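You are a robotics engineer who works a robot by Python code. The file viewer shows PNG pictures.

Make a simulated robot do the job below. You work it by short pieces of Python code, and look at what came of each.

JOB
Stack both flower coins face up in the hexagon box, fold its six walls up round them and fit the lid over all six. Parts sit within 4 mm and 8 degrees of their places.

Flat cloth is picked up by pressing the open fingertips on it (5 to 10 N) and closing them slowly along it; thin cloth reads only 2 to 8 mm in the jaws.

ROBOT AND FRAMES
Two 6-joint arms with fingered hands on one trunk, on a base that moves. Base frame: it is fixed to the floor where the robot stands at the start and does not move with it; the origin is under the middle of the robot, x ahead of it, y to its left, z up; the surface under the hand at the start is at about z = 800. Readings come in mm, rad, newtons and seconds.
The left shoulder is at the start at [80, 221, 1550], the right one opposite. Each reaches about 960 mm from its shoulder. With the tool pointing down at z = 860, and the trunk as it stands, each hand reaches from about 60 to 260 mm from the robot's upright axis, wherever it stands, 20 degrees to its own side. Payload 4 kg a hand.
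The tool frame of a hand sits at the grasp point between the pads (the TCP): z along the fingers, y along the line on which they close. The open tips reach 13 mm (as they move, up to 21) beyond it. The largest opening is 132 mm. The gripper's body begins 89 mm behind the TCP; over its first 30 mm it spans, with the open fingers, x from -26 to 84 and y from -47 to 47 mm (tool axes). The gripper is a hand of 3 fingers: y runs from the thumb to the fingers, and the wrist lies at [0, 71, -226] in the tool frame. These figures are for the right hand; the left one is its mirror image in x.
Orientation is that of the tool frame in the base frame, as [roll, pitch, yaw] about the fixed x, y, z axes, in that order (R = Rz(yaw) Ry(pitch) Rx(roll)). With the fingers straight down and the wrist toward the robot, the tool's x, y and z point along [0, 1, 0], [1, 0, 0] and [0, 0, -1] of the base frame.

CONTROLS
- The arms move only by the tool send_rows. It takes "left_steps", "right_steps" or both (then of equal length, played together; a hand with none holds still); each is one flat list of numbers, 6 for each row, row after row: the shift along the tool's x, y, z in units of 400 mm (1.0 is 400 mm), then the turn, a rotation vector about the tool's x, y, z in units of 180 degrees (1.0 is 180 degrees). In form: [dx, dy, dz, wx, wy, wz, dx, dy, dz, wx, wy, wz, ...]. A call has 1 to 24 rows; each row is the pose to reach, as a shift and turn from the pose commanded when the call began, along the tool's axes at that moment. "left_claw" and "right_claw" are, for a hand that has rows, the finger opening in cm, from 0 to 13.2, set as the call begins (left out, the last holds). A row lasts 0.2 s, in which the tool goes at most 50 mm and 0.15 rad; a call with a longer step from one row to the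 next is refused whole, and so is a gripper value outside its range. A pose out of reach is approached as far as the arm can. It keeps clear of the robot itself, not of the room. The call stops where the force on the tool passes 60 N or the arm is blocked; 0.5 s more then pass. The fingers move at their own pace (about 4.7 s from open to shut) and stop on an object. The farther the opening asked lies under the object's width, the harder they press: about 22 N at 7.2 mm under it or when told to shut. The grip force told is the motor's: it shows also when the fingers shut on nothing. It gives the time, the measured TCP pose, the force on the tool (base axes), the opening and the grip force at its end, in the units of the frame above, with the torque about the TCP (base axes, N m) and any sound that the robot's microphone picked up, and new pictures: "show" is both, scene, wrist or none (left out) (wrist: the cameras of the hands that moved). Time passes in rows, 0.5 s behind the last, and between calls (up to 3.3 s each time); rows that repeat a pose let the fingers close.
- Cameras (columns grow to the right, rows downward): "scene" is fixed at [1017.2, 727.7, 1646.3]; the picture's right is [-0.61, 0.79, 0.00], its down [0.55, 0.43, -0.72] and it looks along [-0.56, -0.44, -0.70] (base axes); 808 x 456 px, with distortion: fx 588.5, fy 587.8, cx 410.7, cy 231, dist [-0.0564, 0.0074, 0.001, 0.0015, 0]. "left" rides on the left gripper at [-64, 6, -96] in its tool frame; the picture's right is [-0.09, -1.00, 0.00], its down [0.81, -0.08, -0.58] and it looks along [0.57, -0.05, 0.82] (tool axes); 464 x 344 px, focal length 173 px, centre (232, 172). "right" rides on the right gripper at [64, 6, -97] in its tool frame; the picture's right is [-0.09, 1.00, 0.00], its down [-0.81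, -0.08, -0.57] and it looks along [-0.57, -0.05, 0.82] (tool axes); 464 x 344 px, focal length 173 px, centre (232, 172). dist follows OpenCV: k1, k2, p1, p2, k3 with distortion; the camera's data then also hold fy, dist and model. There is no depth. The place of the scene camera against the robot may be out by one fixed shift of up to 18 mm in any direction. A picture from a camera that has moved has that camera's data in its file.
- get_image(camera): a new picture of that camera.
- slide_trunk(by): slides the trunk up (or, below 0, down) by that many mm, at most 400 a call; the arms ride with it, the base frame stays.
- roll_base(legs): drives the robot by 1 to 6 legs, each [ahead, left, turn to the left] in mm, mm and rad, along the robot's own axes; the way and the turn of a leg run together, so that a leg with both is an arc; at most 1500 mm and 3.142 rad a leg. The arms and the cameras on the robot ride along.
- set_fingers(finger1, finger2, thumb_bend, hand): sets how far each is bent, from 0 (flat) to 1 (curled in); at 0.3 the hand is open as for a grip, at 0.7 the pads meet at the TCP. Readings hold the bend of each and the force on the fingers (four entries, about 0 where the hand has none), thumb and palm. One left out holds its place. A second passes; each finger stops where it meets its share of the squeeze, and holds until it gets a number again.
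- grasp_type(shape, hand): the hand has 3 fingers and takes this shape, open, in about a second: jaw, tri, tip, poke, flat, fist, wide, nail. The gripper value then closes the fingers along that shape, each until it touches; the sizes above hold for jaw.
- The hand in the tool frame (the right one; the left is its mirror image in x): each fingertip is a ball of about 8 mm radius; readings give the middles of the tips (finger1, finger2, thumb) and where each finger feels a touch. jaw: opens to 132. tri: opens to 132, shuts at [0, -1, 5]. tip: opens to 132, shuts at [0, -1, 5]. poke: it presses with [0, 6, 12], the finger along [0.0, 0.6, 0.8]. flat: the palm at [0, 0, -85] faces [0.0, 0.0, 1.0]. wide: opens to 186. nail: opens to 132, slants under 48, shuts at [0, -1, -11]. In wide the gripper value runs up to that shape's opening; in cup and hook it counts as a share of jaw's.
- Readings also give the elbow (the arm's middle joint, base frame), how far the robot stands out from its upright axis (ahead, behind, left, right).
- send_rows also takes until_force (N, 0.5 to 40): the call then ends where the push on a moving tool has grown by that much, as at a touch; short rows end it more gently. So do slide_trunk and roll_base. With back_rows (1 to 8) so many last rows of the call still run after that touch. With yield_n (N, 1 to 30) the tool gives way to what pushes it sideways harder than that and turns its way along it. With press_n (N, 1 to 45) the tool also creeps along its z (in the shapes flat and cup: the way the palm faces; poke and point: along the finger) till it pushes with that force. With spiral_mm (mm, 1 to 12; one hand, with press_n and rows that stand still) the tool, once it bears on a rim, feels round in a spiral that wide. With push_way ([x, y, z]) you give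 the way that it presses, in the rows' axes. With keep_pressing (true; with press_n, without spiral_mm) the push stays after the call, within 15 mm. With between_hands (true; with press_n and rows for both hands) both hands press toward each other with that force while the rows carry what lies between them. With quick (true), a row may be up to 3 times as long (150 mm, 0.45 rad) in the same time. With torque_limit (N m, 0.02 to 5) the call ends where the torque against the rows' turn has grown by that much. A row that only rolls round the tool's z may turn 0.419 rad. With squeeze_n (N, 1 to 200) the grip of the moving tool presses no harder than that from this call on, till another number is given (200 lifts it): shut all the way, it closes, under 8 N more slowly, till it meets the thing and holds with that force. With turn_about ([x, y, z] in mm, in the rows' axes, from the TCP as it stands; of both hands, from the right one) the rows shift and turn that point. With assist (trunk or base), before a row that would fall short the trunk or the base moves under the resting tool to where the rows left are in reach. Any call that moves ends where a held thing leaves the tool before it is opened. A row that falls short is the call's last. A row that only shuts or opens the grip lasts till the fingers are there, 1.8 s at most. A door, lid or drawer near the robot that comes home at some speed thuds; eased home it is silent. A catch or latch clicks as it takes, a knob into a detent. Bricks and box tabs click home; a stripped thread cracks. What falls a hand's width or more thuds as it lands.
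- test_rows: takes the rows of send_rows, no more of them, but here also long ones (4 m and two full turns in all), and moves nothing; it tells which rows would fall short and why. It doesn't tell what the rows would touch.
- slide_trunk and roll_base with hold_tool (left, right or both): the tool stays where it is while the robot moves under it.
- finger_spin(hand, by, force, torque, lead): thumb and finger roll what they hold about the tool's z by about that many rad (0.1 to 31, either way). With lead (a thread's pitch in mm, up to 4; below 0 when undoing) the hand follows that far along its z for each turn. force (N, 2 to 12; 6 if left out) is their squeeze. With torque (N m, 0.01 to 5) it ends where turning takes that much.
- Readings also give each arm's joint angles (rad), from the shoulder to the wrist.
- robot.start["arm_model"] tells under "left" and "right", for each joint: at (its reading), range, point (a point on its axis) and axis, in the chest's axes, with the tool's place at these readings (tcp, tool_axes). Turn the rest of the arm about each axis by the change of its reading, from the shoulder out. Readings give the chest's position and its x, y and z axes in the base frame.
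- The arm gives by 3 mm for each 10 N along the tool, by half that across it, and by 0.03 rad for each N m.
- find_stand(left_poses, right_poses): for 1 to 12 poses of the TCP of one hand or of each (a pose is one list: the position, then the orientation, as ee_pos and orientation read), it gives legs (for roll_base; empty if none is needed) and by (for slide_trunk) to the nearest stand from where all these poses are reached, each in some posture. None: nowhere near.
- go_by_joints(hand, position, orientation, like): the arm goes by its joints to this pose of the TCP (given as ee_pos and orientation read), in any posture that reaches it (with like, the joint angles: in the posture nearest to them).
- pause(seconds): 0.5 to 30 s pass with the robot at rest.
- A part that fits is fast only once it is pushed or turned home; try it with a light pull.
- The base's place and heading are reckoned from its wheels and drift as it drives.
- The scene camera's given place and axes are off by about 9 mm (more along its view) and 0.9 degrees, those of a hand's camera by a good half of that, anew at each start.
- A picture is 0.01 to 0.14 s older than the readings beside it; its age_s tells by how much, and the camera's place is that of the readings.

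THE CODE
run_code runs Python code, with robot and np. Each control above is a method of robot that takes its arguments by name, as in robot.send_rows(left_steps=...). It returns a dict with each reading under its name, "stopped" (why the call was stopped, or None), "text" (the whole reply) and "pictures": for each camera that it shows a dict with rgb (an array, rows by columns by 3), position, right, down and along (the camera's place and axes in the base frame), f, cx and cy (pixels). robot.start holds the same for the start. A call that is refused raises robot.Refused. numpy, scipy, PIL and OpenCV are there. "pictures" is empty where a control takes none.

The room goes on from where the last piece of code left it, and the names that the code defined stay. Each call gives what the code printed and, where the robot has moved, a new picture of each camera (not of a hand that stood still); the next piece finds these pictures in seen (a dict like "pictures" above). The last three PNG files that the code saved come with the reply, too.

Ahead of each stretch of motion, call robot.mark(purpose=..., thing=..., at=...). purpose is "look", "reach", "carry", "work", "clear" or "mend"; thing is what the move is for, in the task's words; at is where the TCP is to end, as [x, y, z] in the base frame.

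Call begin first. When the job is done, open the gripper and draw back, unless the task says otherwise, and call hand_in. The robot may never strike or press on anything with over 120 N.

Request:
begin()

```text
The code runs in /workdir/runs/start0.
time: 0.0
left_ee_pos: [304.7, 720.9, 1015.3]
left_orientation: [-3.141, 0.002, 1.57]
left_ft_force: [0.8, 0.5, -0.4]
left_torque: [0.0, -0.01, -0.01]
left_opening: 132.1
left_gripper_force: 0.1
left_shape: jaw
left_bend: [0.3, 0.3, 0.3]
left_finger forces: [0.0, 0.0, 0.1, 0.1, 0.0, 0.1]
left_fingertips: [[-11.9, 74.2, 4.9], [11.7, 73.9, 5.3], [-0.7, -74.8, 3.7]]
left_joint angles: [1.04, 0.569, 0.0, 1.082, -0.642, -1.965, -1.199]
left_elbow: [197.4, 423.5, 1254.2]
right_ee_pos: [643.4, -214.1, 985.7]
right_orientation: [-3.139, 0.002, 1.571]
right_ft_force: [0.5, 0.3, -0.6]
right_torque: [0.0, -0.02, -0.03]
right_opening: 131.8
right_gripper_force: 0.0
right_shape: jaw
right_bend: [0.3, 0.3, 0.3]
right_finger forces: [0.0, 0.1, 0.1, 0.0, 0.0, 0.1]
right_fingertips: [[11.8, 73.5, 4.6], [-11.8, 74.1, 4.6], [0.0, -75.5, 4.6]]
right_joint angles: [-0.007, 0.859, 0.0, 0.466, 0.005, -2.021, 0.009]
right_elbow: [387.7, -216.6, 1332.2]
trunk travel left (down, up): [-803.0, 37.0]
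robot x, y, heading: [-0.0, 3.0, 0.001]
stands out: [769.0, 290.0, 773.0, 291.0]
chest position: [5.3, 2.1, 1549.4]
chest axes: [[1.0, 0.0, -0.0029], [0.0, 1.0, -0.0013], [0.0029, 0.0013, 1.0]]
at 0 s; pictures: scene, right, left
```

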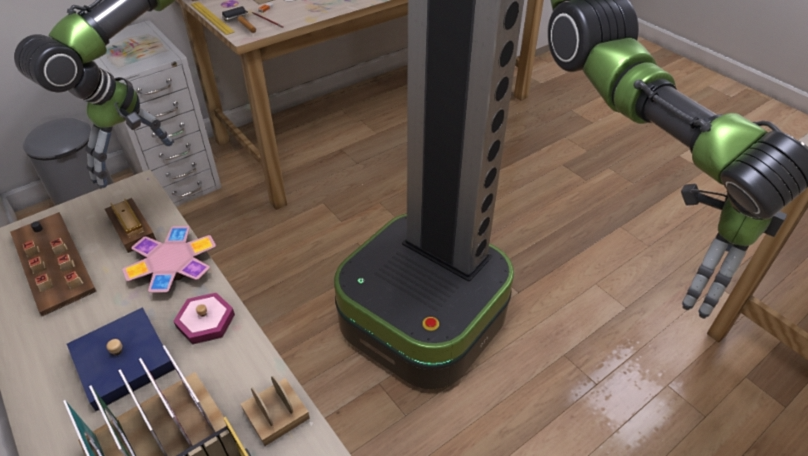

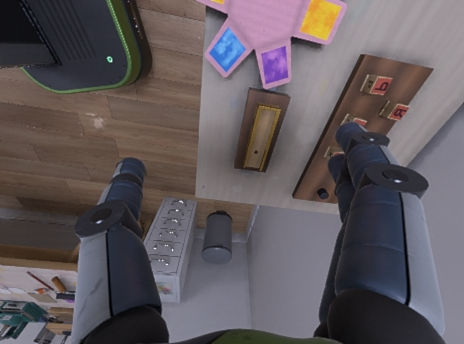

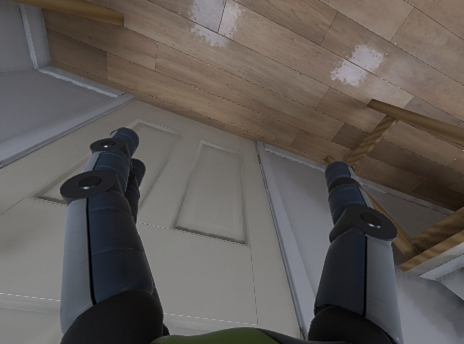

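```python
from PIL import Image
import cv2
print(robot.start.keys())
print(robot.start['arm_model'])
P=robot.start['pictures']
for k,v in P.items():
    print(k,{a:b for a,b in v.items() if a!='rgb'})
def crop(pic,box,s,name):
    im=Image.fromarray(pic['rgb'] if isinstance(pic,dict) else pic).crop(box)
    im=im.resize((im.width*s,im.height*s),Image.BICUBIC); im.save(name)
crop(P['scene'],(100,190,260,360),6,'a.png')
crop(P['scene'],(220,360,330,456),9,'b.png')
crop(P['right'],(170,0,400,200),4,'c.png')
```

```text
dict_keys(['stopped', 'text', 'time', 'left_ee_pos', 'left_orientation', 'left_ft_force', 'left_torque', 'left_opening', 'left_gripper_force', 'left_shape', 'left_bend', 'left_finger forces', 'left_fingertips', 'left_joint angles', 'left_elbow', 'right_ee_pos', 'right_orientation', 'right_ft_force', 'right_torque', 'right_opening', 'right_gripper_force', 'right_shape', 'right_bend', 'right_finger forces', 'right_fingertips', 'right_joint angles', 'right_elbow', 'trunk travel left (down, up)', 'robot x, y, heading', 'stands out', 'chest position', 'chest axes', 'pictures', 'arm_model'])
{'left': {'at': [1.04091, 0.5688, 0.0, 1.08245, -0.64263, -1.96576, -1.19887], 'range': [[-1.8675, 1.8675], [-1.15192, 2.16421], [0.0, 0.0], [0.03491, 2.56563], [-2.86234, 2.86234], [-2.00713, 2.00713], [-3.00197, 3.00197]], 'point': [[75.2, 218.6, 104.3], [75.5, 218.7, 0.7], [106.4, 271.2, -94.0], [194.6, 421.0, -294.2], [251.4, 517.8, -323.0], [368.5, 717.8, -303.7], [323.8, 717.9, -357.5]], 'axis': [[-0.0029, -0.0013, 1.0], [0.8628, -0.5055, 0.0018], [0.0, 0.0, 0.0], [0.8628, -0.5055, 0.0018], [-0.5036, -0.8599, -0.083], [0.7168, -0.3623, -0.5958], [0.6389, -0.001, 0.7693]], 'slides': [False, False, False, False, False, False, False], 'tcp': [298.9, 718.1, -529.6], 'tool_axes':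 [[-0.0003, 1.0, 0.0016], [1.0, 0.0003, 0.0051], [0.0051, 0.0016, -1.0]]}, 'right': {'at': [-0.00768, 0.85818, 0.0, 0.46565, 0.00559, -2.02039, 0.0082], 'range': [[-1.8675, 1.8675], [-1.15192, 2.16421], [0.0, 0.0], [0.03491, 2.56563], [-2.86234, 2.86234], [-2.00713, 2.00713], [-3.00197, 3.00197]], 'point': [[75.2, -223.1, 103.7], [75.5, -222.9, 0.1], [160.8, -222.2, -73.2], [384.6, -220.3, -215.5], [481.7, -219.5, -278.8], [707.3, -217.7, -334.9], [662.6, -217.6, -388.8]], 'axis': [[0.0029, 0.0013, -1.0], [0.0076, -1.0, -0.0013], [0.0, 0.0, 0.0], [0.0076, -1.0, -0.0013], [0.9703, 0.0077, -0.2416], [0.0063, -1.0, -0.0068], [-0.6393, 0.0012, -0.7689]], 'slides': [False, False, False, False, False, False, False], 'tcp': [637.6, -217.3, -560.9], 'tool_axes': [[0.0, 1.0, 0.0016], [1.0, 0.0, 0.0045], [0.0045, 0.0016, -1.0]]}}
scene {'position': array([1017.2,  727.7, 1646.3]), 'right': array([-0.6148,  0.7887,  0.    ]), 'down': array([ 0.5509,  0.4294, -0.7156]), 'along': array([-0.5644, -0.44  , -0.6985]), 'f': 588.5, 'cx': 410.7, 'cy': 231.0, 'fy': 587.8, 'dist': array([-0.0564,  0.0074,  0.001 ,  0.0015,  0.    ]), 'model': 'radial', 'age_s': 0.038}
right {'position': array([ 648.5, -151.7, 1082.9]), 'right': array([ 9.958e-01, -9.180e-02, -9.000e-04]), 'down': array([-0.0746, -0.814 ,  0.576 ]), 'along': array([-0.0536, -0.5734, -0.8175]), 'f': 173.3, 'cx': 232.0, 'cy': 172.0, 'age_s': 0.044}
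left {'position': array([ 311.5,  657.2, 1112.5]), 'right': array([-0.9956, -0.0943, -0.    ]), 'down': array([-0.0772,  0.8146,  0.5749]), 'along': array([-0.0542,  0.5723, -0.8183]), 'f': 173.3, 'cx': 232.0, 'cy': 172.0, 'age_s': 0.041}
at 0 s; pictures: a.png, b.png, c.png
```

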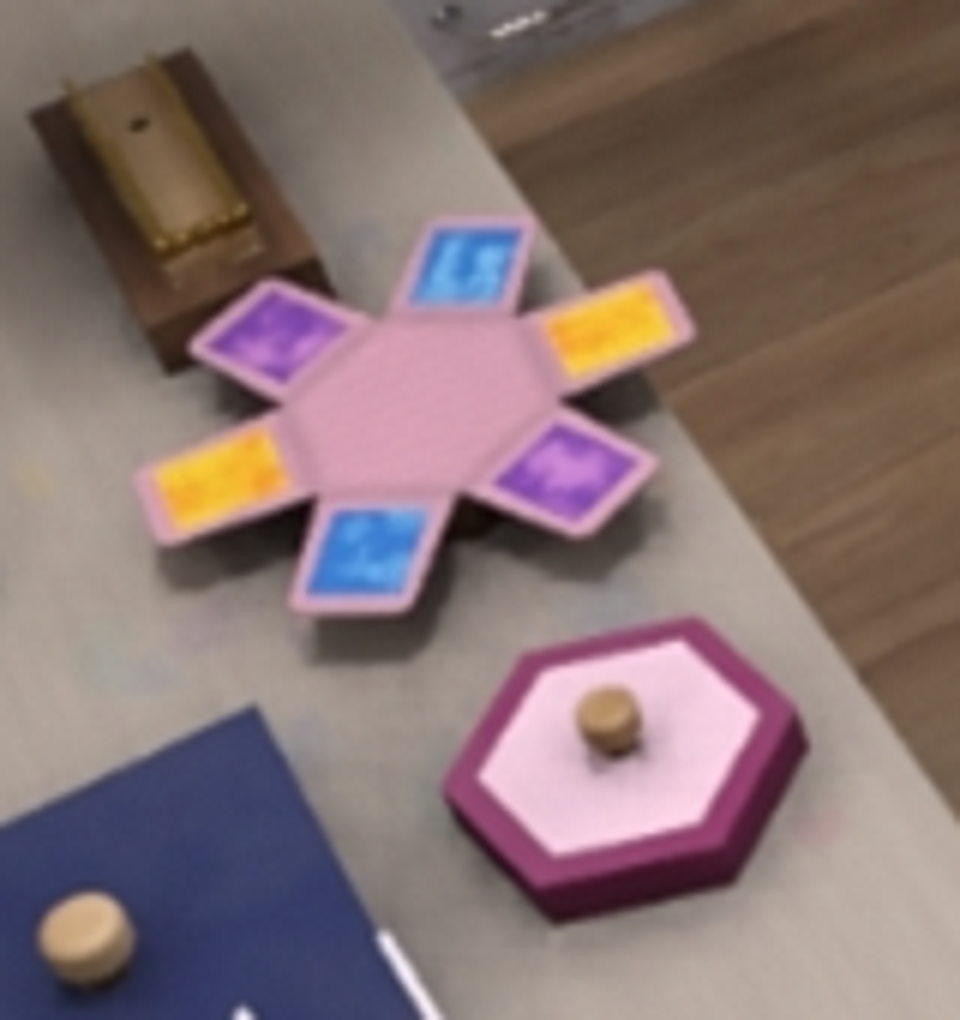

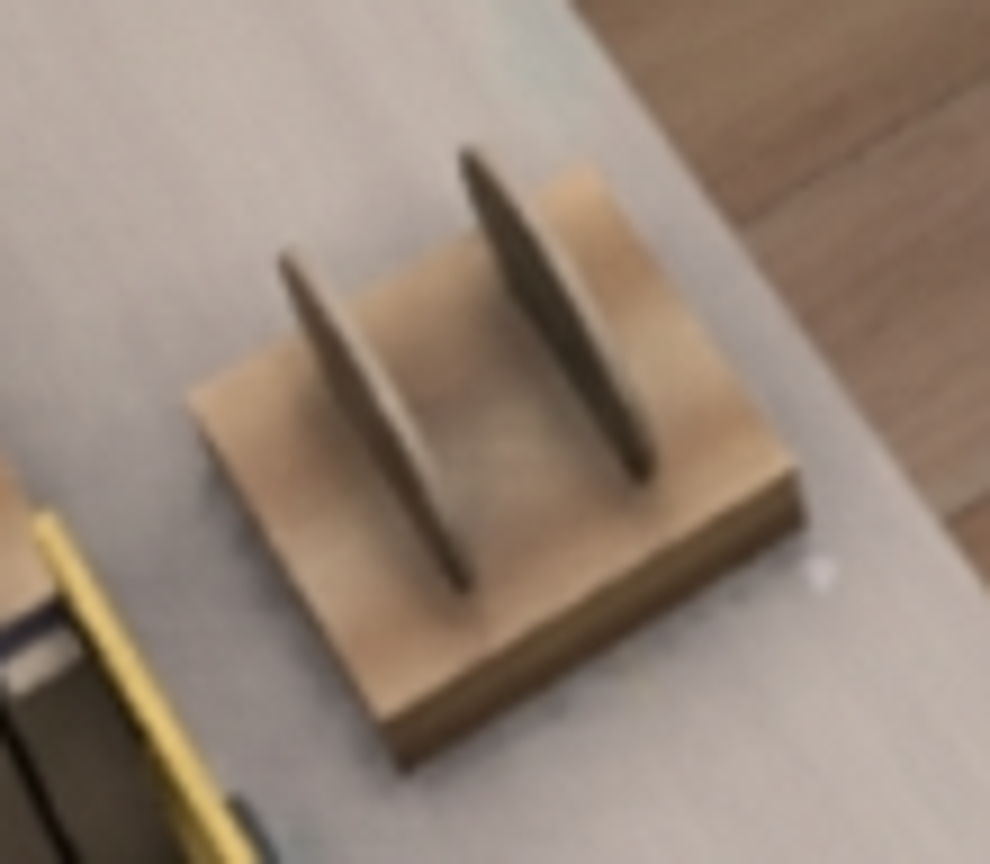

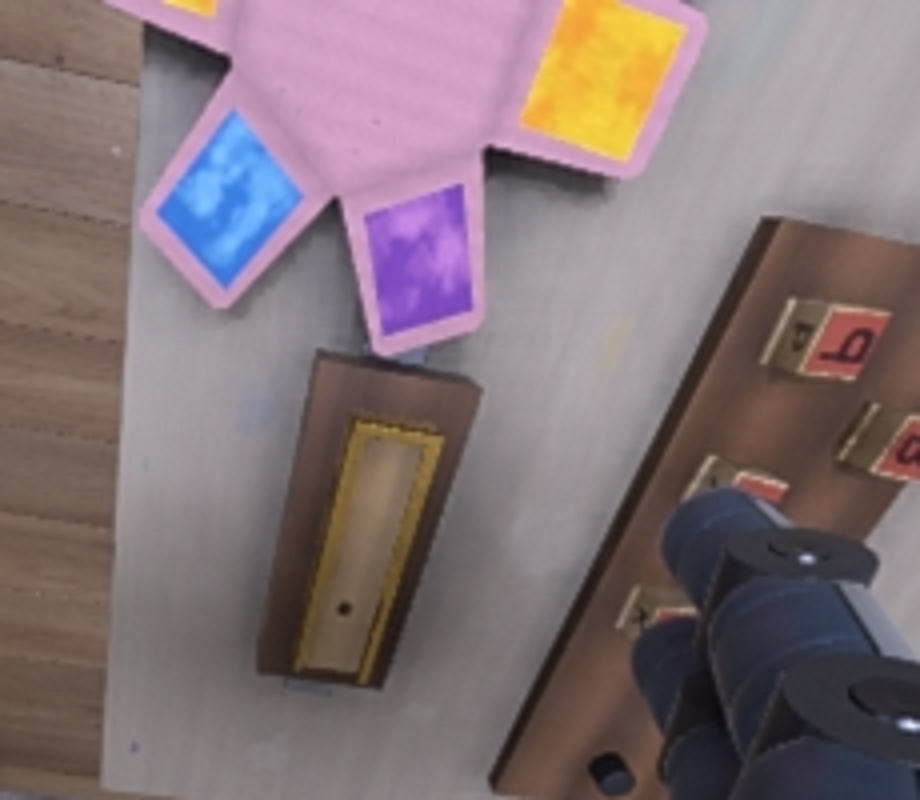

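```python
from scipy.spatial.transform import Rotation as Rot
from scipy.optimize import least_squares
np.set_printoptions(precision=2,suppress=True,linewidth=160)
def KD(p):
    K=np.array([[p['f'],0,p['cx']],[0,p.get('fy',p['f']),p['cy']],[0,0,1.]])
    return K,np.array(p.get('dist',np.zeros(5)),float)
def camR(p): return np.array([p['right'],p['down'],p['along']],float)
def ray(p,uv):
    K,D=KD(p)
    x=cv2.undistortPoints(np.array([[uv]],float),K,D)[0,0]
    d=camR(p).T@np.array([x[0],x[1],1]); return np.array(p['position'],float),d/np.linalg.norm(d)
def onz(p,uv,z):
    o,d=ray(p,uv); return o+d*(z-o[2])/d[2]
def proj(p,X):
    K,D=KD(p); X=np.atleast_2d(np.array(X,float))
    Xc=(X-p['position'])@camR(p).T
    return cv2.projectPoints(Xc,np.zeros(3),np.zeros(3),K,D)[0][:,0]
def tri(obs):
    A=np.zeros((3,3));b=np.zeros(3);R=[]
    for p,uv in obs:
        o,d=ray(p,uv);M=np.eye(3)-np.outer(d,d);A+=M;b+=M@o;R.append((M,o))
    X=np.linalg.solve(A,b); return X,[round(float(np.linalg.norm(M@(X-o))),1) for M,o in R]
def uc(box,s,uv): return (box[0]+(uv[0]+.5)/s-.5,box[1]+(uv[1]+.5)/s-.5)
S0=P['scene'];R0=P['right']
a=lambda *uv:uc((100,190),6,uv); b=lambda *uv:uc((220,360),9,uv); c=lambda *uv:uc((170,0),4,uv)
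pairs={'hex blue/purple':(a(380,316),c(338,196)),'hex purple/yellow':(a(281,405),c(485,146)),'hex blue/yel':(a(522,316),c(232,57)),
'blue in1':(a(408,304),c(304,197)),'blue in2':(a(502,306),c(234,108)),'blue out1':(a(440,228),c(225,289)),'blue out2':(a(524,229),c(156,211)),
'pur in1':(a(349,326),c(364,216)),'pur in2':(a(283,385),c(463,184)),'pur out1':(a(272,291),c(386,336)),'pur out2':(a(207,346),c(473,309)),
'yel in':(a(268,428),c(520,123)),'yel out':(a(152,477),c(626,162)),
'block c1':(a(28,115),c(382,688)),'block c2':(a(190,47),c(257,669)),'table corner':((150,171),c(102,789))}
for k,(u,v) in pairs.items(): print(k,*tri([(S0,u),(R0,v)]))
for z in (800,820):
  print(z,[onz(S0,b(*u),z) for u in [(188,402),(592,167),(797,465),(383,722),(403,772),(805,520)]])
```

```text
hex blue/purple [ 678.17 -154.39  826.37] [3.5, 3.5]
hex purple/yellow [ 721.86 -146.71  824.56] [3.9, 3.9]
hex blue/yel [ 648.74 -119.59  824.71] [2.5, 2.5]
blue in1 [ 668.13 -153.66  824.7 ] [3.6, 3.6]
blue in2 [ 648.66 -130.5   822.84] [3.0, 3.0]
blue out1 [ 640.74 -175.    826.1 ] [2.6, 2.6]
blue out2 [ 622.52 -152.49  825.72] [3.0, 3.0]
pur in1 [ 686.47 -160.36  824.47] [3.8, 3.8]
pur in2 [ 716.12 -155.13  823.66] [3.6, 3.6]
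pur out1 [ 693.51 -194.47  824.82] [3.5, 3.5]
pur out2 [ 721.99 -189.31  824.48] [3.6, 3.6]
yel in [ 730.9  -142.01  824.23] [3.2, 3.2]
yel out [ 765.46 -154.71  821.65] [4.1, 4.1]
block c1 [ 695.37 -344.89  819.9 ] [4.1, 4.1]
block c2 [ 639.4  -324.57  825.52] [4.4, 4.4]
table corner [ 542.42 -417.47  793.1 ] [3.1, 3.1]
800 [array([812.23, 223.53, 800.  ]), array([734.18, 245.04, 800.  ]), array([753.6 , 317.06, 800.  ]), array([831.49, 295.87, 800.  ]), array([835.46, 305.2 , 800.  ]), array([760.24, 325.6 , 800.  ])]
820 [array([817.07, 235.45, 820.  ]), array([740.87, 256.45, 820.  ]), array([759.83, 326.77, 820.  ]), array([835.88, 306.07, 820.  ]), array([839.76, 315.19, 820.  ]), array([766.32, 335.1 , 820.  ])]
at 0 s; pictures: none, as the robot has not moved
```

```python
AM=robot.start['arm_model']
def fk(hand,q,chest):
    m=AM[hand]; T=np.eye(4); pts=[]
    for i in range(7):
        ax=np.array(m['axis'][i]); p=np.array(m['point'][i]); pts.append(T[:3,:3]@p+T[:3,3])
        if np.linalg.norm(ax)<.5: continue
        R=Rot.from_rotvec(ax/np.linalg.norm(ax)*(q[i]-m['at'][i])).as_matrix()
        J=np.eye(4);J[:3,:3]=R;J[:3,3]=p-R@p; T=T@J
    cp,cR=chest
    return cp+cR@(T[:3,:3]@m['tcp']+T[:3,3]), cR@T[:3,:3]@np.array(m['tool_axes']).T, [cp+cR@p for p in pts]
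IDX=[0,1,3,4,5,6]
def ik(hand,p,R,chest,q0):
    rg=np.array(AM[hand]['range'])[IDX]
    def f(x):
        q=np.zeros(7);q[IDX]=x;pp,RR,_=fk(hand,q,chest)
        return np.r_[pp-p,200*Rot.from_matrix(RR@R.T).as_rotvec()]
    x0=np.clip(np.array(q0)[IDX],rg[:,0]+1e-3,rg[:,1]-1e-3)
    s=least_squares(f,x0,bounds=(rg[:,0],rg[:,1]),max_nfev=60)
    q=np.zeros(7);q[IDX]=s.x; return q,float(np.linalg.norm(s.fun))
def chest_of(r): return np.array(r['chest position']),np.array(r['chest axes']).T
st=robot.start
print(fk('right',st['right_joint angles'],chest_of(st))[:2])
print('left table leg',onz(S0,(718,335),0))
L0=P['left']; print('leg L',onz(L0,(328,163),0),onz(L0,(372,103),0),onz(L0,(122,20),0))
print('base corners',[onz(S0,u,250) for u in [(335,285),(440,365),(512,270)]])
zt=795
print('edge',[onz(S0,u,zt) for u in [(150,171),(350,455)]], 'far',[onz(S0,u,zt) for u in [(0,228),(0,392),(18,455)]])
lid=[onz(S0,a(*u),815) for u in [(444,795),(522,657),(697,617),(797,708),(726,848),(541,890)]]
print('lid',np.array(lid),np.mean(lid,0)); print('knob',onz(S0,a(608,712),835))
hexv=[onz(S0,a(*u),824) for u in [(380,316),(522,316),(560,400),(463,492),(316,496),(281,405)]]
print('hex',np.array(hexv),np.mean(hexv,0))
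print('tips',np.array([onz(S0,a(*u),824) for u in [(430,216),(538,214),(660,267),(699,338),(661,463),(578,540),(410,613),(288,613),(164,548),(133,471),(186,349),(268,277)]]))
print('blue box',[onz(S0,u,820) for u in [(68,344),(142,308),(172,363),(90,403)]])
crop(S0,(0,280,340,456),3,'a.png')
```

```text
(array([ 641.72, -216.52,  987.52]), array([[ 0.,  1.,  0.],
       [ 1., -0., -0.],
       [-0.,  0., -1.]]))
left table leg [-558.28  836.64    0.  ]
leg L [-477.74 1283.86    0.  ] [-567.87  839.7     0.  ] [854.45 587.95   0.  ]
base corners [array([ 223.46, -189.63,  250.  ]), array([257.22, 237.55, 250.  ]), array([-168.98,  211.87,  250.  ])]
edge [array([ 546.35, -416.09,  795.  ]), array([764.7 , 415.22, 795.  ])] far [array([ 863.89, -510.85,  795.  ]), array([1050.74, -112.06,  795.  ]), array([1084.84,   18.68,  795.  ])]
lid [[783.97  15.45 815.  ]
 [737.19  -9.3  815.  ]
 [693.67  20.48 815.  ]
 [697.63  72.54 815.  ]
 [744.14  96.4  815.  ]
 [787.05  65.98 815.  ]] [740.61  43.59 815.  ]
knob [740.91  45.57 835.  ]
hex [[ 680.23 -158.82  824.  ]
 [ 650.78 -121.05  824.  ]
 [ 666.69  -79.59  824.  ]
 [ 710.64  -71.3   824.  ]
 [ 740.82 -107.02  824.  ]
 [ 724.64 -150.09  824.  ]] [ 695.63 -114.65  824.  ]
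tips [[ 640.79 -186.03  824.  ]
 [ 617.19 -157.25  824.  ]
 [ 607.66 -103.18  824.  ]
 [ 620.8   -66.14  824.  ]
 [ 663.77  -31.46  824.  ]
 [ 700.43  -26.01  824.  ]
 [ 751.07  -42.83  824.  ]
 [ 774.6   -72.68  824.  ]
 [ 783.6  -126.44  824.  ]
 [ 771.33 -163.07  824.  ]
 [ 729.53 -197.27  824.  ]
 [ 692.8  -204.82  824.  ]]
blue box [array([928.89, -85.9 , 820.  ]), array([802.14, -51.85, 820.  ]), array([838.37,  87.92, 820.  ]), array([965.95,  46.85, 820.  ])]
at 0 s; pictures: a.png
```

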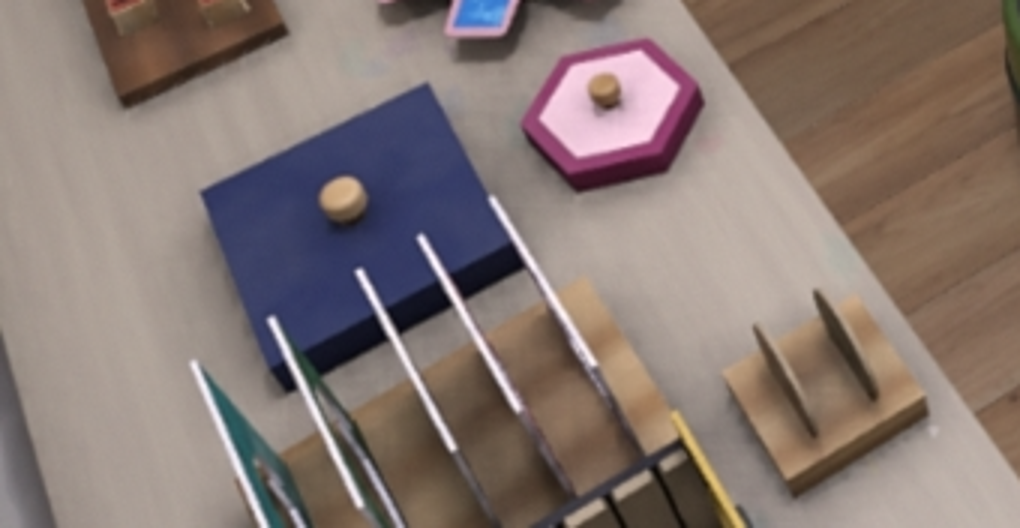

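```python
up=np.array([0,0,1.])
def unit(v): v=np.array(v,float); return v/np.linalg.norm(v)
def azv(deg): return np.array([np.cos(np.radians(deg)),np.sin(np.radians(deg)),0])
def Rzy(z,y):
    z=unit(z);y=unit(np.array(y)-z*np.dot(y,z));return np.c_[np.cross(y,z),y,z]
def Rpitch(az,pitch,hand='right'):
    # fingers point along azimuth az, pitched down by pitch; camera on top
    d=azv(az);z=d*np.cos(np.radians(pitch))-up*np.sin(np.radians(pitch))
    y=np.cross(d,up)*(1 if hand=='right' else -1); return Rzy(z,y)
rng=np.random.default_rng(0)
def ikall(hand,p,R,chest,n=10):
    rg=np.array(AM[hand]['range']);out=[]
    for i in range(n):
        q,e=ik(hand,np.array(p,float),R,chest,rng.uniform(rg[:,0],rg[:,1]))
        if e<1 and not any(np.abs(q-o).max()<.05 for o in out): out.append(q)
    return out
for bx,by,dz in [(120,100,-350),(150,150,-300)]:
    ch=(np.array([5.3+bx,2.1+by,1549.4+dz]),chest_of(st)[1])
    print('---',bx,by,dz)
    for hand in ('right',):
        for nm,p,R in [('coin20',[803,273,840],Rpitch(-15,20,hand)),('coin40',[803,273,840],Rpitch(-15,40,hand)),('pre',[700,300,890],Rpitch(-15,20,hand)),('place110',[693,-112,838],Rpitch(-15,110,hand)),('place110 az45',[693,-112,838],Rpitch(45,110,hand)),('place110 az-60',[693,-112,838],Rpitch(-60,110,hand))]+[('down%d'%az,[693,-112,838],Rpitch(az,90,hand)) for az in (-150,-90,-30,30,90,150)]:
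            print(hand,nm,*ikall(hand,p,R,ch,8))
```

```text
--- 120 100 -350
right coin20
right coin40 [-0.73  0.54  0.    1.4  -0.18 -0.9   2.25]
right pre [-0.98  0.35  0.    1.64  2.47  0.85 -0.71] [-0.98  0.35  0.    1.64 -0.68 -0.85  2.43]
right place110
right place110 az45
right place110 az-60 [ 0.2   0.41  0.    1.82 -2.46  1.77 -0.29] [ 0.2   0.41  0.    1.82  0.69 -1.77  2.85]
right down-150 [-0.15  0.39  0.    1.89 -0.69 -1.9  -2.3 ] [-0.15  0.39  0.    1.89  2.46  1.9   0.84]
right down-90
right down-30 [ 0.11  0.39  0.    1.9   0.67 -1.89  2.33] [ 0.11  0.39  0.    1.9  -2.47  1.89 -0.81]
right down30
right down90
right down150
--- 150 150 -300
right coin20 [-0.76  0.27  0.    1.46 -0.59 -0.52  2.41] [-0.76  0.27  0.    1.46  2.55  0.52 -0.73]
right coin40 [-0.69  0.36  0.    1.54 -0.14 -0.85  2.22]
right pre [-0.97  0.17  0.    1.75 -0.71 -0.79  2.49] [-0.97  0.17  0.    1.75  2.43  0.79 -0.65]
right place110
right place110 az45
right place110 az-60 [ 0.32  0.31  0.    1.81  0.73 -1.75  2.7 ] [ 0.32  0.31  0.    1.81 -2.42  1.75 -0.44]
right down-150 [-0.05  0.24  0.    1.95 -0.62 -1.78 -2.31] [-0.05  0.24  0.    1.95  2.52  1.78  0.83]
right down-90
right down-30 [ 0.24  0.27  0.    1.91  0.7  -1.86  2.18] [ 0.24  0.27  0.    1.91 -2.44  1.87 -0.96]
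right down30
right down90
right down150
at 0 s; pictures: none, as the robot has not moved
```

```python
def Rhook(wall_az,tau):
    # thumb outside the wall, tool y toward the box centre, tool z tilted toward the centre by tau
    n=azv(wall_az);t=np.radians(tau)
    return Rzy(-up*np.cos(t)-n*np.sin(t),-n)
for bx,by,dz in [(80,100,-330),(100,120,-300),(100,140,-270),(130,130,-270),(60,160,-290)]:
    ch=(np.array([5.3+bx,2.1+by,1549.4+dz]),chest_of(st)[1])
    print('---',bx,by,dz)
    for nm,p,R,q0 in [('coin10',[795,275,840],Rpitch(-15,10),[-.7,.4,0,1.2,-.7,-.5,2.4]),('pre',[680,305,860],Rpitch(-15,10),[-.7,.4,0,1.2,-.7,-.5,2.4]),('place az-45',[693,-112,845],Rpitch(-45,100),[.2,.4,0,1.8,.7,-1.7,2.5]),('lid',[741,44,845],Rpitch(-20,90),[.2,.4,0,1.8,.7,-1.7,2.5]),('lidup',[693,-112,940],Rpitch(-40,90),[.2,.4,0,1.8,.7,-1.7,2.5])]+[('wall%d'%w,np.array([693,-112,870])+50*azv(w),Rhook(w,25),[0,.4,0,1.8,0,-1.7,-np.radians(((w-180)+180)%360-180)]) for w in (160,-140)]:
        q,e=ik('right',np.array(p,float),R,ch,q0); print(nm,q,round(e,1))
```

```text
--- 80 100 -330
coin10 [-0.76  0.5   0.    1.09 -1.11 -0.36  2.81] 0.0
pre [-0.97  0.34  0.    1.4  -1.06 -0.6   2.74] 0.0
place az-45 [ 0.13  0.49  0.    1.68  0.65 -1.76  2.55] 0.0
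lid [-0.18  0.62  0.    1.47  0.59 -1.67  2.28] 0.0
lidup [ 0.09  0.59  0.    1.85  0.6  -1.93  2.54] 0.0
wall160 [-0.1   0.1   0.    2.13  0.11 -2.01  0.53] 99.3
wall-140 [ 0.12  0.18  0.    2.05 -0.19 -2.01 -0.96] 89.6
--- 100 120 -300
coin10 [-0.76  0.42  0.    1.14 -1.2  -0.34  2.91] 0.0
pre [-0.98  0.26  0.    1.43 -1.14 -0.59  2.83] 0.0
place az-45 [ 0.18  0.42  0.    1.7   0.66 -1.74  2.49] 0.0
lid [-0.15  0.53  0.    1.53  0.6  -1.66  2.24] 0.0
lidup [ 0.14  0.5   0.    1.9   0.62 -1.91  2.49] 0.0
wall160 [-0.06  0.03  0.    2.14  0.1  -2.01  0.47] 88.5
wall-140 [ 0.17  0.14  0.    2.05 -0.2  -2.01 -1.  ] 76.8
--- 100 140 -270
coin10 [-0.73  0.38  0.    1.12 -1.29 -0.29  3.  ] 3.5
pre [-0.95  0.21  0.    1.4  -1.23 -0.54  2.93] 0.0
place az-45 [ 0.22  0.39  0.    1.64  0.67 -1.7   2.41] 0.0
lid [-0.11  0.49  0.    1.49  0.62 -1.62  2.18] 0.0
lidup [ 0.18  0.46  0.    1.87  0.62 -1.87  2.42] 0.0
wall160 [-0.01  0.03  0.    2.07  0.09 -2.01  0.41] 76.2
wall-140 [ 0.21  0.16  0.    1.97 -0.21 -2.01 -1.04] 61.3
--- 130 130 -270
coin10 [-0.79  0.33  0.    1.19 -1.28 -0.35  3.  ] 2.7
pre [-1.02  0.19  0.    1.43 -1.25 -0.6   2.96] 0.0
place az-45 [ 0.21  0.32  0.    1.76  0.67 -1.73  2.44] 0.0
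lid [-0.13  0.42  0.    1.61  0.61 -1.64  2.22] 0.0
lidup [ 0.17  0.39  0.    1.98  0.63 -1.9   2.45] 0.0
wall160 [-0.04 -0.05  0.    2.17  0.09 -2.01  0.44] 77.0
wall-140 [ 0.2   0.06  0.    2.08 -0.2  -2.01 -1.03] 64.6
--- 60 160 -290
coin10 [-0.66  0.44  0.    1.08 -1.21 -0.23  2.91] 0.0
pre [-0.86  0.24  0.    1.43 -1.07 -0.47  2.76] 0.0
place az-45 [ 0.24  0.52  0.    1.49  0.67 -1.7   2.38] 0.0
lid [-0.07  0.61  0.    1.35  0.63 -1.62  2.13] 0.0
lidup [ 0.2   0.58  0.    1.72  0.63 -1.86  2.39] 0.0
wall160 [ 0.04  0.15  0.    1.98  0.08 -2.01  0.37] 82.1
wall-140 [ 0.23  0.29  0.    1.84 -0.21 -2.01 -1.07] 63.0
at 0 s; pictures: none, as the robot has not moved
```

```python
LOG=[]; last=st
def pose(r=None,hand='right'):
    r=r or last
    return np.array(r[hand+'_ee_pos'],float),Rot.from_euler('xyz',r[hand+'_orientation']).as_matrix()
def rep(r,hand='right'):
    global last; last=r
    p,R=pose(r,hand)
    print('t',r['time'],'stopped',r['stopped'],'| p',p,'z',R[:,2],'y',R[:,1],'| F',r[hand+'_ft_force'],'T',r[hand+'_torque'],'| open',r[hand+'_opening'],'grip',r[hand+'_gripper_force'])
    print('   q',r[hand+'_joint angles'],'tips',r[hand+'_fingertips'],'ff',r[hand+'_finger forces'],'bend',r[hand+'_bend'],'chest',r['chest position'])
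    ex={k:v for k,v in r.items() if k not in st and k!='pictures'}
    if ex: print('   extra',ex)
    return r
PIC={}
def snap(name,cams=('right','scene')):
    for cam in cams:
        r=robot.get_image(camera=cam); d=dict(r['pictures'][cam]); d['tcp']=pose(); d['tips']=last['right_fingertips']; PIC[name+('' if cam=='right' else '_'+cam[0])]=d
robot.mark(purpose='reach',thing='flower coin',at=[713,-84,986])
rep(robot.roll_base(legs=[[70,130,0]]))
snap('p1')
crop(PIC['p1'],(120,0,340,200),5,'a.png')
```

```text
t 2.2 stopped None | p [710.3 -87.6 986.2] z [-0.  0. -1.] y [ 1. -0. -0.] | F [0.1, -0.9, 0.4] T [0.01, -0.01, 0.01] | open 131.8 grip 0.0
   q [-0.007, 0.859, 0.0, 0.464, 0.005, -2.019, 0.007] tips [[11.8, 73.5, 4.6], [-11.8, 74.1, 4.6], [0.0, -75.5, 4.6]] ff [0.0, 0.1, 0.0, 0.1, 0.1, 0.1] bend [0.3, 0.3, 0.3] chest [71.5, 130.6, 1551.4]
at 2 s; pictures: scene, right, left, a.png
```

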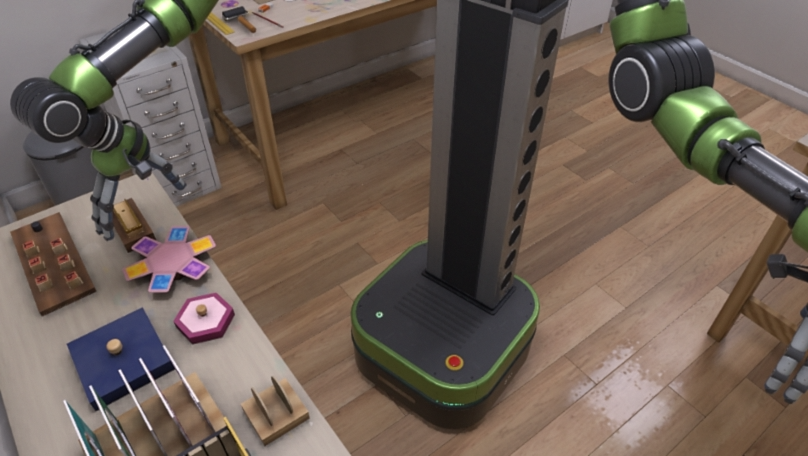

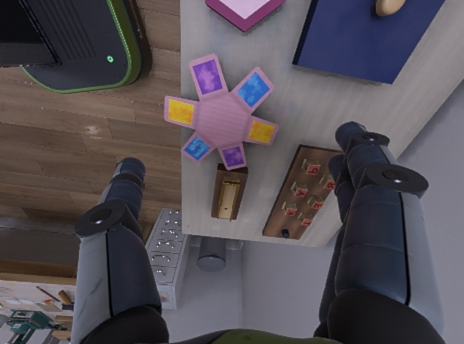

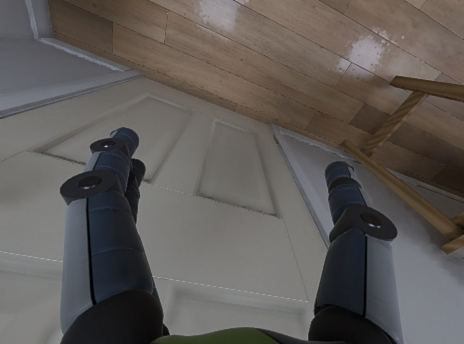

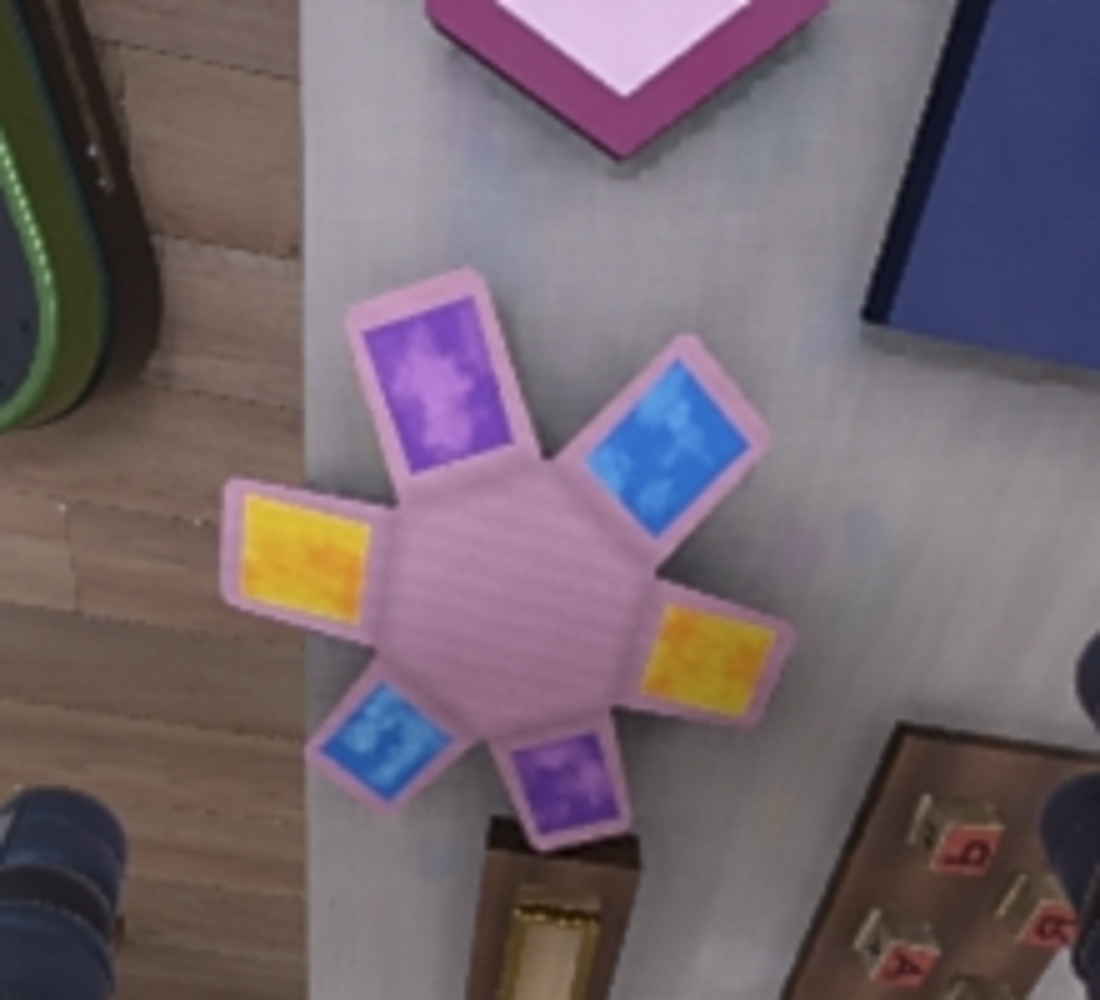

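```python
from scipy.spatial.transform import Slerp
from scipy.interpolate import PchipInterpolator
def path(wps,start=None,step=40,rstep=.13,ease=True,smooth=True):
    """poses through waypoints [(p,R),...], evenly timed, eased at the ends"""
    W=[start or pose()]+[(np.array(p,float),R) for p,R in wps]
    s=[0]
    for (p0,R0_),(p1,R1) in zip(W,W[1:]):
        s.append(s[-1]+max(np.linalg.norm(p1-p0)/step,Rot.from_matrix(R1@R0_.T).magnitude()/rstep,1e-3))
    s=np.array(s); PP=np.array([w[0] for w in W]); sl=Slerp(s,Rot.from_matrix([w[1] for w in W]))
    ip=PchipInterpolator(s,PP) if smooth else (lambda t:np.array([np.interp(t,s,PP[:,k]) for k in range(3)]))
    n=max(1,int(np.ceil(s[-1]+(1 if ease else 0))))
    w=np.ones(n)
    if ease and n>2: w[0]=w[-1]=.5
    ts=np.minimum(np.cumsum(w)/w.sum()*s[-1],s[-1])
    return [(ip(t),sl(t).as_matrix()) for t in ts]
def rows(poses,start=None):
    p0,R0_=start or pose(); out=[]
    for p,R in poses:
        out+=list(R0_.T@(np.array(p)-p0)/400)+list(Rot.from_matrix(R0_.T@R).as_rotvec()/np.pi)
    return [float(x) for x in out]
def check(poses,dz=0,q=None,every=3):
    q=np.array(last['right_joint angles'] if q is None else q); cp,cR=chest_of(last)
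    for i,(p,R) in enumerate(poses):
        q,e=ik('right',np.array(p,float),R,(cp+[0,0,dz],cR),q)
        if i%every==0 or e>1 or i==len(poses)-1: print(i,np.array(p),q,round(e,1))
    return q
def go(poses,**kw):
    assert len(poses)<=24,len(poses)
    return rep(robot.send_rows(right_steps=rows(poses),**kw))
w1=([690,110,1000],Rpitch(-10,70))
pl=path([w1]); q=check(pl)
print(robot.test_rows(right_steps=rows(pl))['text'])
for dz in (-100,-200,-300,-370): q=check([w1],dz,q)
pl2=path([([670,300,900],Rpitch(-15,25)),([795,275,840],Rpitch(-15,10))],start=(np.array(w1[0],float),w1[1])); check(pl2,-370,q)
```

```text
0 [709.57 -80.54 986.69] [-0.01  0.87  0.    0.44  0.06 -1.99  0.07] 0.0
1 [708.12 -66.43 987.68] [-0.01  0.83  0.    0.52  0.16 -2.01  0.21] 2.7
2 [706.67 -52.31 988.66] [-0.02  0.77  0.    0.62  0.26 -2.01  0.35] 5.1
3 [705.22 -38.2  989.65] [-0.03  0.7   0.    0.77  0.36 -2.01  0.5 ] 4.0
6 [700.88   4.14 992.61] [-0.06  0.53  0.    1.07  0.58 -1.88  0.91] 0.0
9 [696.52  46.49 995.56] [-0.13  0.4   0.    1.28  0.66 -1.62  1.27] 0.0
12 [692.17  88.83 998.52] [-0.24  0.3   0.    1.42  0.61 -1.3   1.64] 0.0
14 [ 690.  110. 1000.] [-0.31  0.26  0.    1.45  0.51 -1.14  1.85] 0.0
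right hand would fall short: row 2, 3, 4, 5, 6 (row 2: joint 5 at its end (1 is at the shoulder); short by 15.0 mm and 0.122 rad; another posture of the arm reaches the last pose; with assist the robot looks for a place from which the rows are in reach)
right fingertips at the last pose, as now bent (base frame): [[688.0, 35.0, 1000.0], [666.0, 39.0, 992.0], [702.0, 184.0, 997.0]]
0 [ 690  110 1000] [-0.31  0.31  0.    1.68  0.47 -1.38  1.99] 0.0
0 [ 690  110 1000] [-0.31  0.42  0.    1.83  0.46 -1.61  2.1 ] 0.0
0 [ 690  110 1000] [-0.31  0.59  0.    1.9   0.48 -1.83  2.21] 0.0
0 [ 690  110 1000] [-0.31  0.74  0.    1.9   0.5  -1.96  2.29] 0.0
0 [685.63 135.99 992.26] [-0.38  0.7   0.    1.93  0.41 -1.9   2.26] 0.0
3 [671.79 257.33 945.22] [-0.73  0.52  0.    1.89 -0.07 -1.43  2.19] 0.0
6 [670.42 300.   897.27] [-0.89  0.38  0.    1.73 -0.48 -0.94  2.28] 0.0
9 [770.87 283.85 848.27] [-0.75  0.44  0.    1.35 -0.68 -0.48  2.38] 0.0
10 [795. 275. 840.] [-0.71  0.47  0.    1.25 -0.75 -0.39  2.43] 0.0
at 2 s; pictures: scene
```

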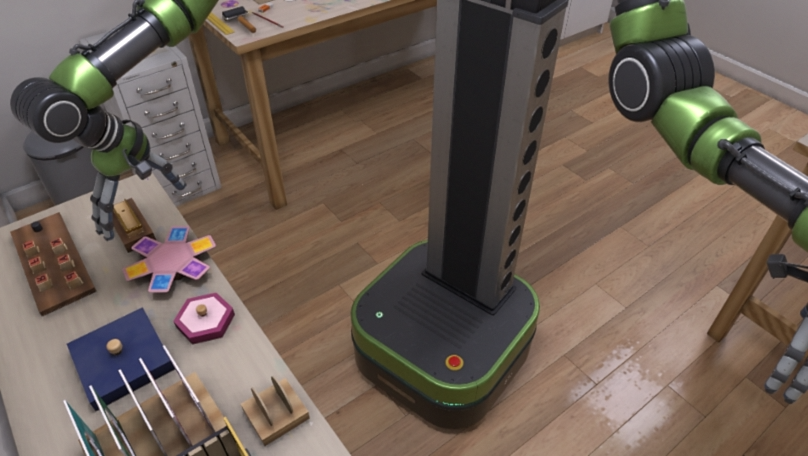

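```python
def orth(R): return Rot.from_matrix(R).as_matrix()
def jpath(target,qseed=None,n=6):
    q0=np.array(last['right_joint angles']);ch=chest_of(last)
    q1,e=ik('right',np.array(target[0],float),target[1],ch,q0 if qseed is None else qseed); assert e<1,(e,q1)
    pm,Rm=pose();pf,Rf,_=fk('right',q0,ch);dp=pm-pf;dr=Rot.from_matrix(Rm@orth(Rf).T).as_rotvec()
    W=[]
    for t in np.linspace(0,1,n+1)[1:]:
        p,R,_=fk('right',q0+(q1-q0)*t,ch);W.append((p+dp*(1-t),Rot.from_rotvec(dr*(1-t)).as_matrix()@orth(R)))
    return W
w1=([690,110,990],Rpitch(-10,62))
pl=path(jpath(w1,[-0.31,0.26,0,1.45,0.51,-1.14,1.85]))
print(np.array([p for p,R in pl]))
t=robot.test_rows(right_steps=rows(pl))['text'];print(t)
if 'fall short' not in t and min(p[2] for p,R in pl)>940:
    robot.mark(purpose='reach',thing='flower coin',at=w1[0])
    go(pl,right_claw=8.4); snap('p2')
    crop(PIC['p2'],(0,0,464,344),3,'a.png')
```

```text
[[717.09 -82.98 980.59]
 [729.27 -73.37 970.76]
 [739.01 -63.31 963.64]
 [747.23 -52.73 958.54]
 [753.79 -41.66 954.78]
 [756.06 -30.27 953.86]
 [756.82 -18.51 953.77]
 [757.18  -6.4  953.74]
 [755.74   6.02 954.45]
 [750.67  18.8  956.94]
 [744.51  31.92 959.97]
 [737.12  45.42 963.49]
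 [728.05  59.28 967.89]
 [718.35  73.41 972.96]
 [707.76  87.82 979.05]
 [696.15 102.53 986.14]
 [690.   110.   990.  ]]
every row is in reach
right fingertips at the last pose, as now bent (base frame): [[688.0, 35.0, 992.0], [667.0, 38.0, 981.0], [703.0, 183.0, 987.0]]
t 6.9 stopped None | p [685.5 109.8 988.2] z [ 0.46 -0.08 -0.89] y [-0.17 -0.99  0.  ] | F [-0.1, 0.2, -0.2] T [0.03, -0.03, 0.0] | open 83.0 grip 0.0
   q [-0.339, 0.171, 0.0, 1.518, 0.48, -1.002, 1.78] tips [[12.4, 50.1, 4.8], [-12.1, 49.9, 5.0], [0.2, -50.8, 4.2]] ff [0.0, 0.0, 0.0, 0.0, 0.0, 0.1] bend [0.45, 0.45, 0.45] chest [71.5, 131.9, 1550.1]
   extra {"right joints allow a turn about the tool's z of": [0.698, -5.236]}
at 7 s; pictures: scene, right, a.png
```

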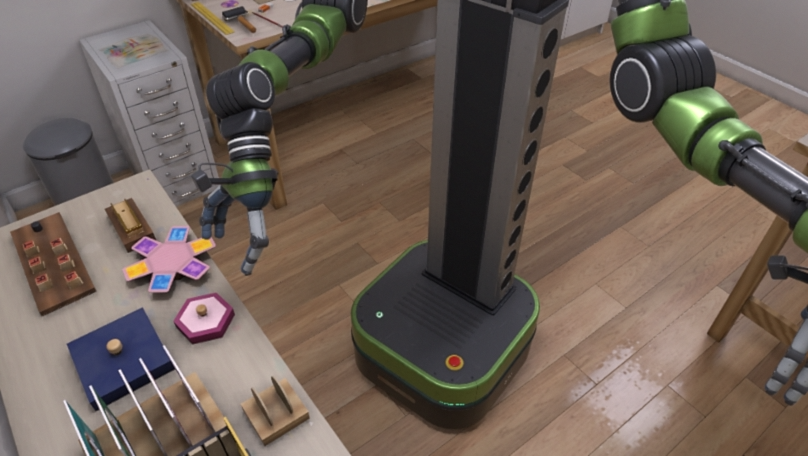

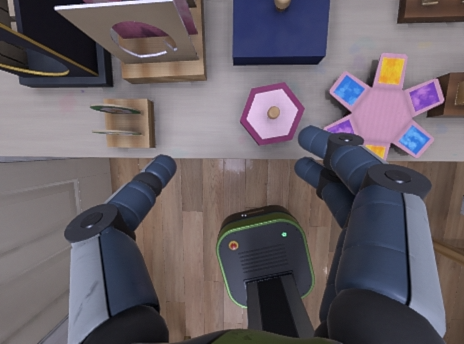

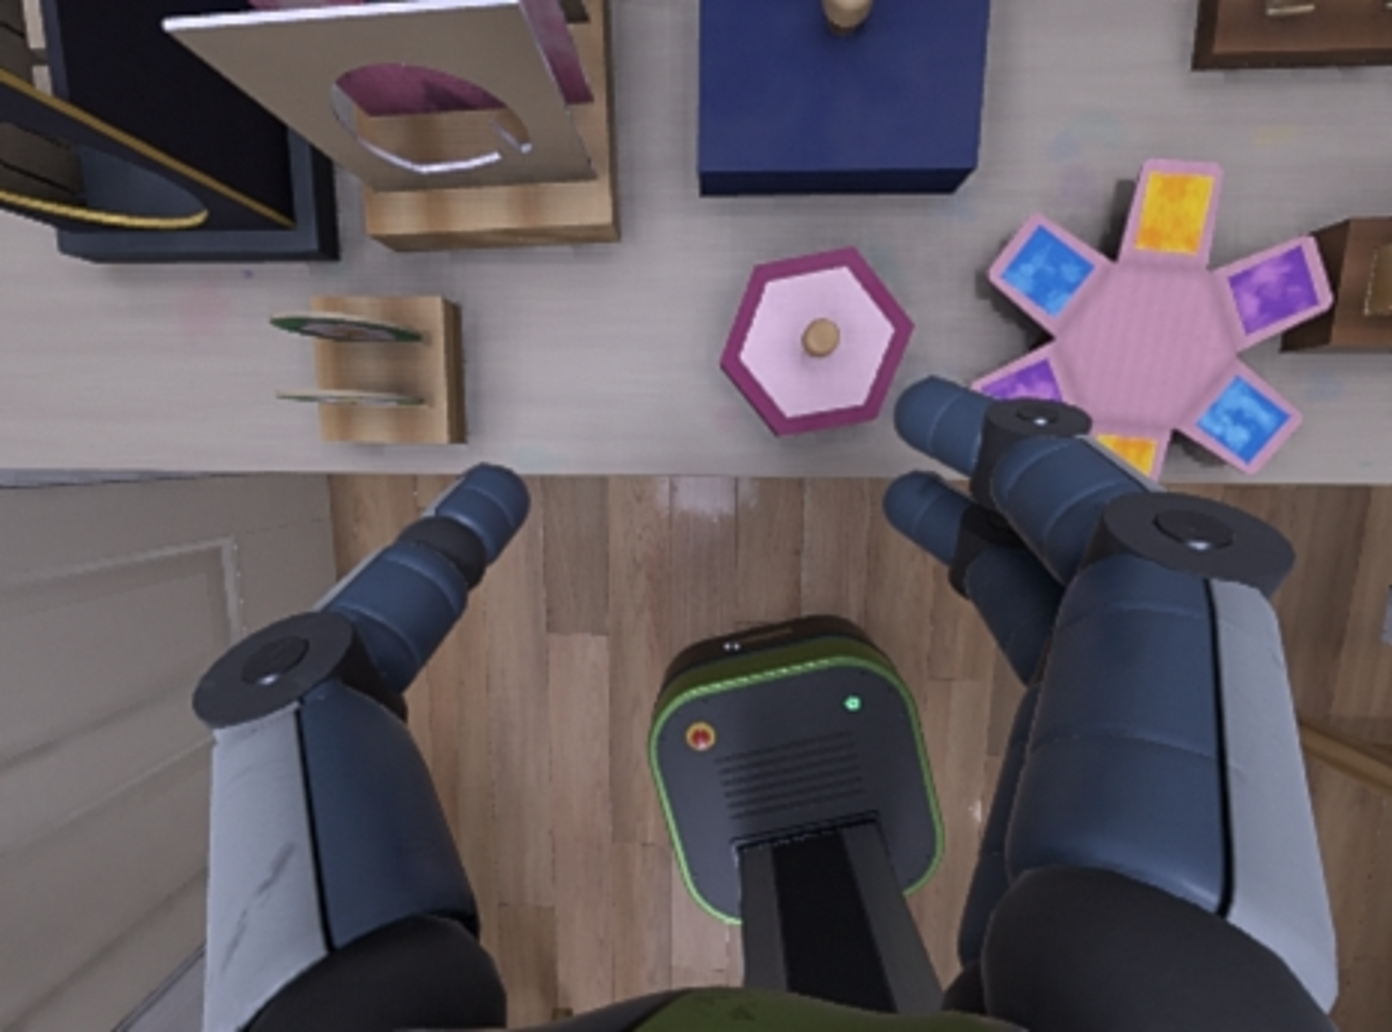

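```python
robot.mark(purpose='reach',thing='flower coin',at=[690,302,875])
rep(robot.slide_trunk(by=-365,hold_tool='right'))
pl=path([([690,302,875],Rpitch(-15,14))]); check(pl)
t=robot.test_rows(right_steps=rows(pl))['text'];print(t)
if 'fall short' not in t and last['stopped'] is None:
    go(pl); snap('p3')
    crop(PIC['p3'],(130,20,340,200),5,'a.png')
    crop(PIC['p2'],(80,90,170,160),10,'b.png')
```

```text
t 12.8 stopped None | p [686.5 109.4 991. ] z [ 0.46 -0.09 -0.88] y [-0.18 -0.98  0.  ] | F [0.0, 0.0, 0.1] T [0.0, -0.01, 0.01] | open 83.0 grip 0.1
   q [-0.342, 0.635, 0.0, 2.026, 0.414, -1.887, 2.197] tips [[12.4, 50.1, 4.8], [-12.1, 49.9, 5.0], [0.2, -50.8, 4.2]] ff [0.1, 0.1, 0.1, 0.0, 0.0, 0.0] bend [0.45, 0.45, 0.45] chest [70.5, 132.9, 1185.0]
0 [686.75 123.16 982.71] [-0.39  0.6   0.    2.02  0.34 -1.81  2.16] 0.0
3 [688.25 205.7  933.  ] [-0.65  0.39  0.    1.98 -0.05 -1.3   2.07] 0.0
6 [689.75 288.24 883.29] [-0.86  0.33  0.    1.67 -0.56 -0.76  2.29] 0.0
7 [690. 302. 875.] [-0.88  0.34  0.    1.59 -0.7  -0.69  2.39] 0.0
every row is in reach
right fingertips at the last pose, as now bent (base frame): [[684.0, 252.0, 885.0], [678.0, 254.0, 861.0], [706.0, 351.0, 873.0]]
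t 14.9 stopped None | p [692.8 303.7 874.7] z [ 0.94 -0.25 -0.24] y [-0.26 -0.97 -0.  ] | F [-0.5, -0.1, 0.2] T [-0.02, -0.01, 0.03] | open 83.0 grip 0.1
   q [-0.885, 0.333, 0.0, 1.602, -0.696, -0.689, 2.384] tips [[12.4, 50.1, 4.8], [-12.1, 49.9, 5.0], [0.2, -50.8, 4.2]] ff [0.0, 0.0, 0.1, 0.0, 0.0, 0.0] bend [0.45, 0.45, 0.45] chest [71.2, 132.7, 1184.2]
   extra {"right joints allow a turn about the tool's z of": [0.349, -5.76]}
at 15 s; pictures: scene, right, left, a.png, b.png
```

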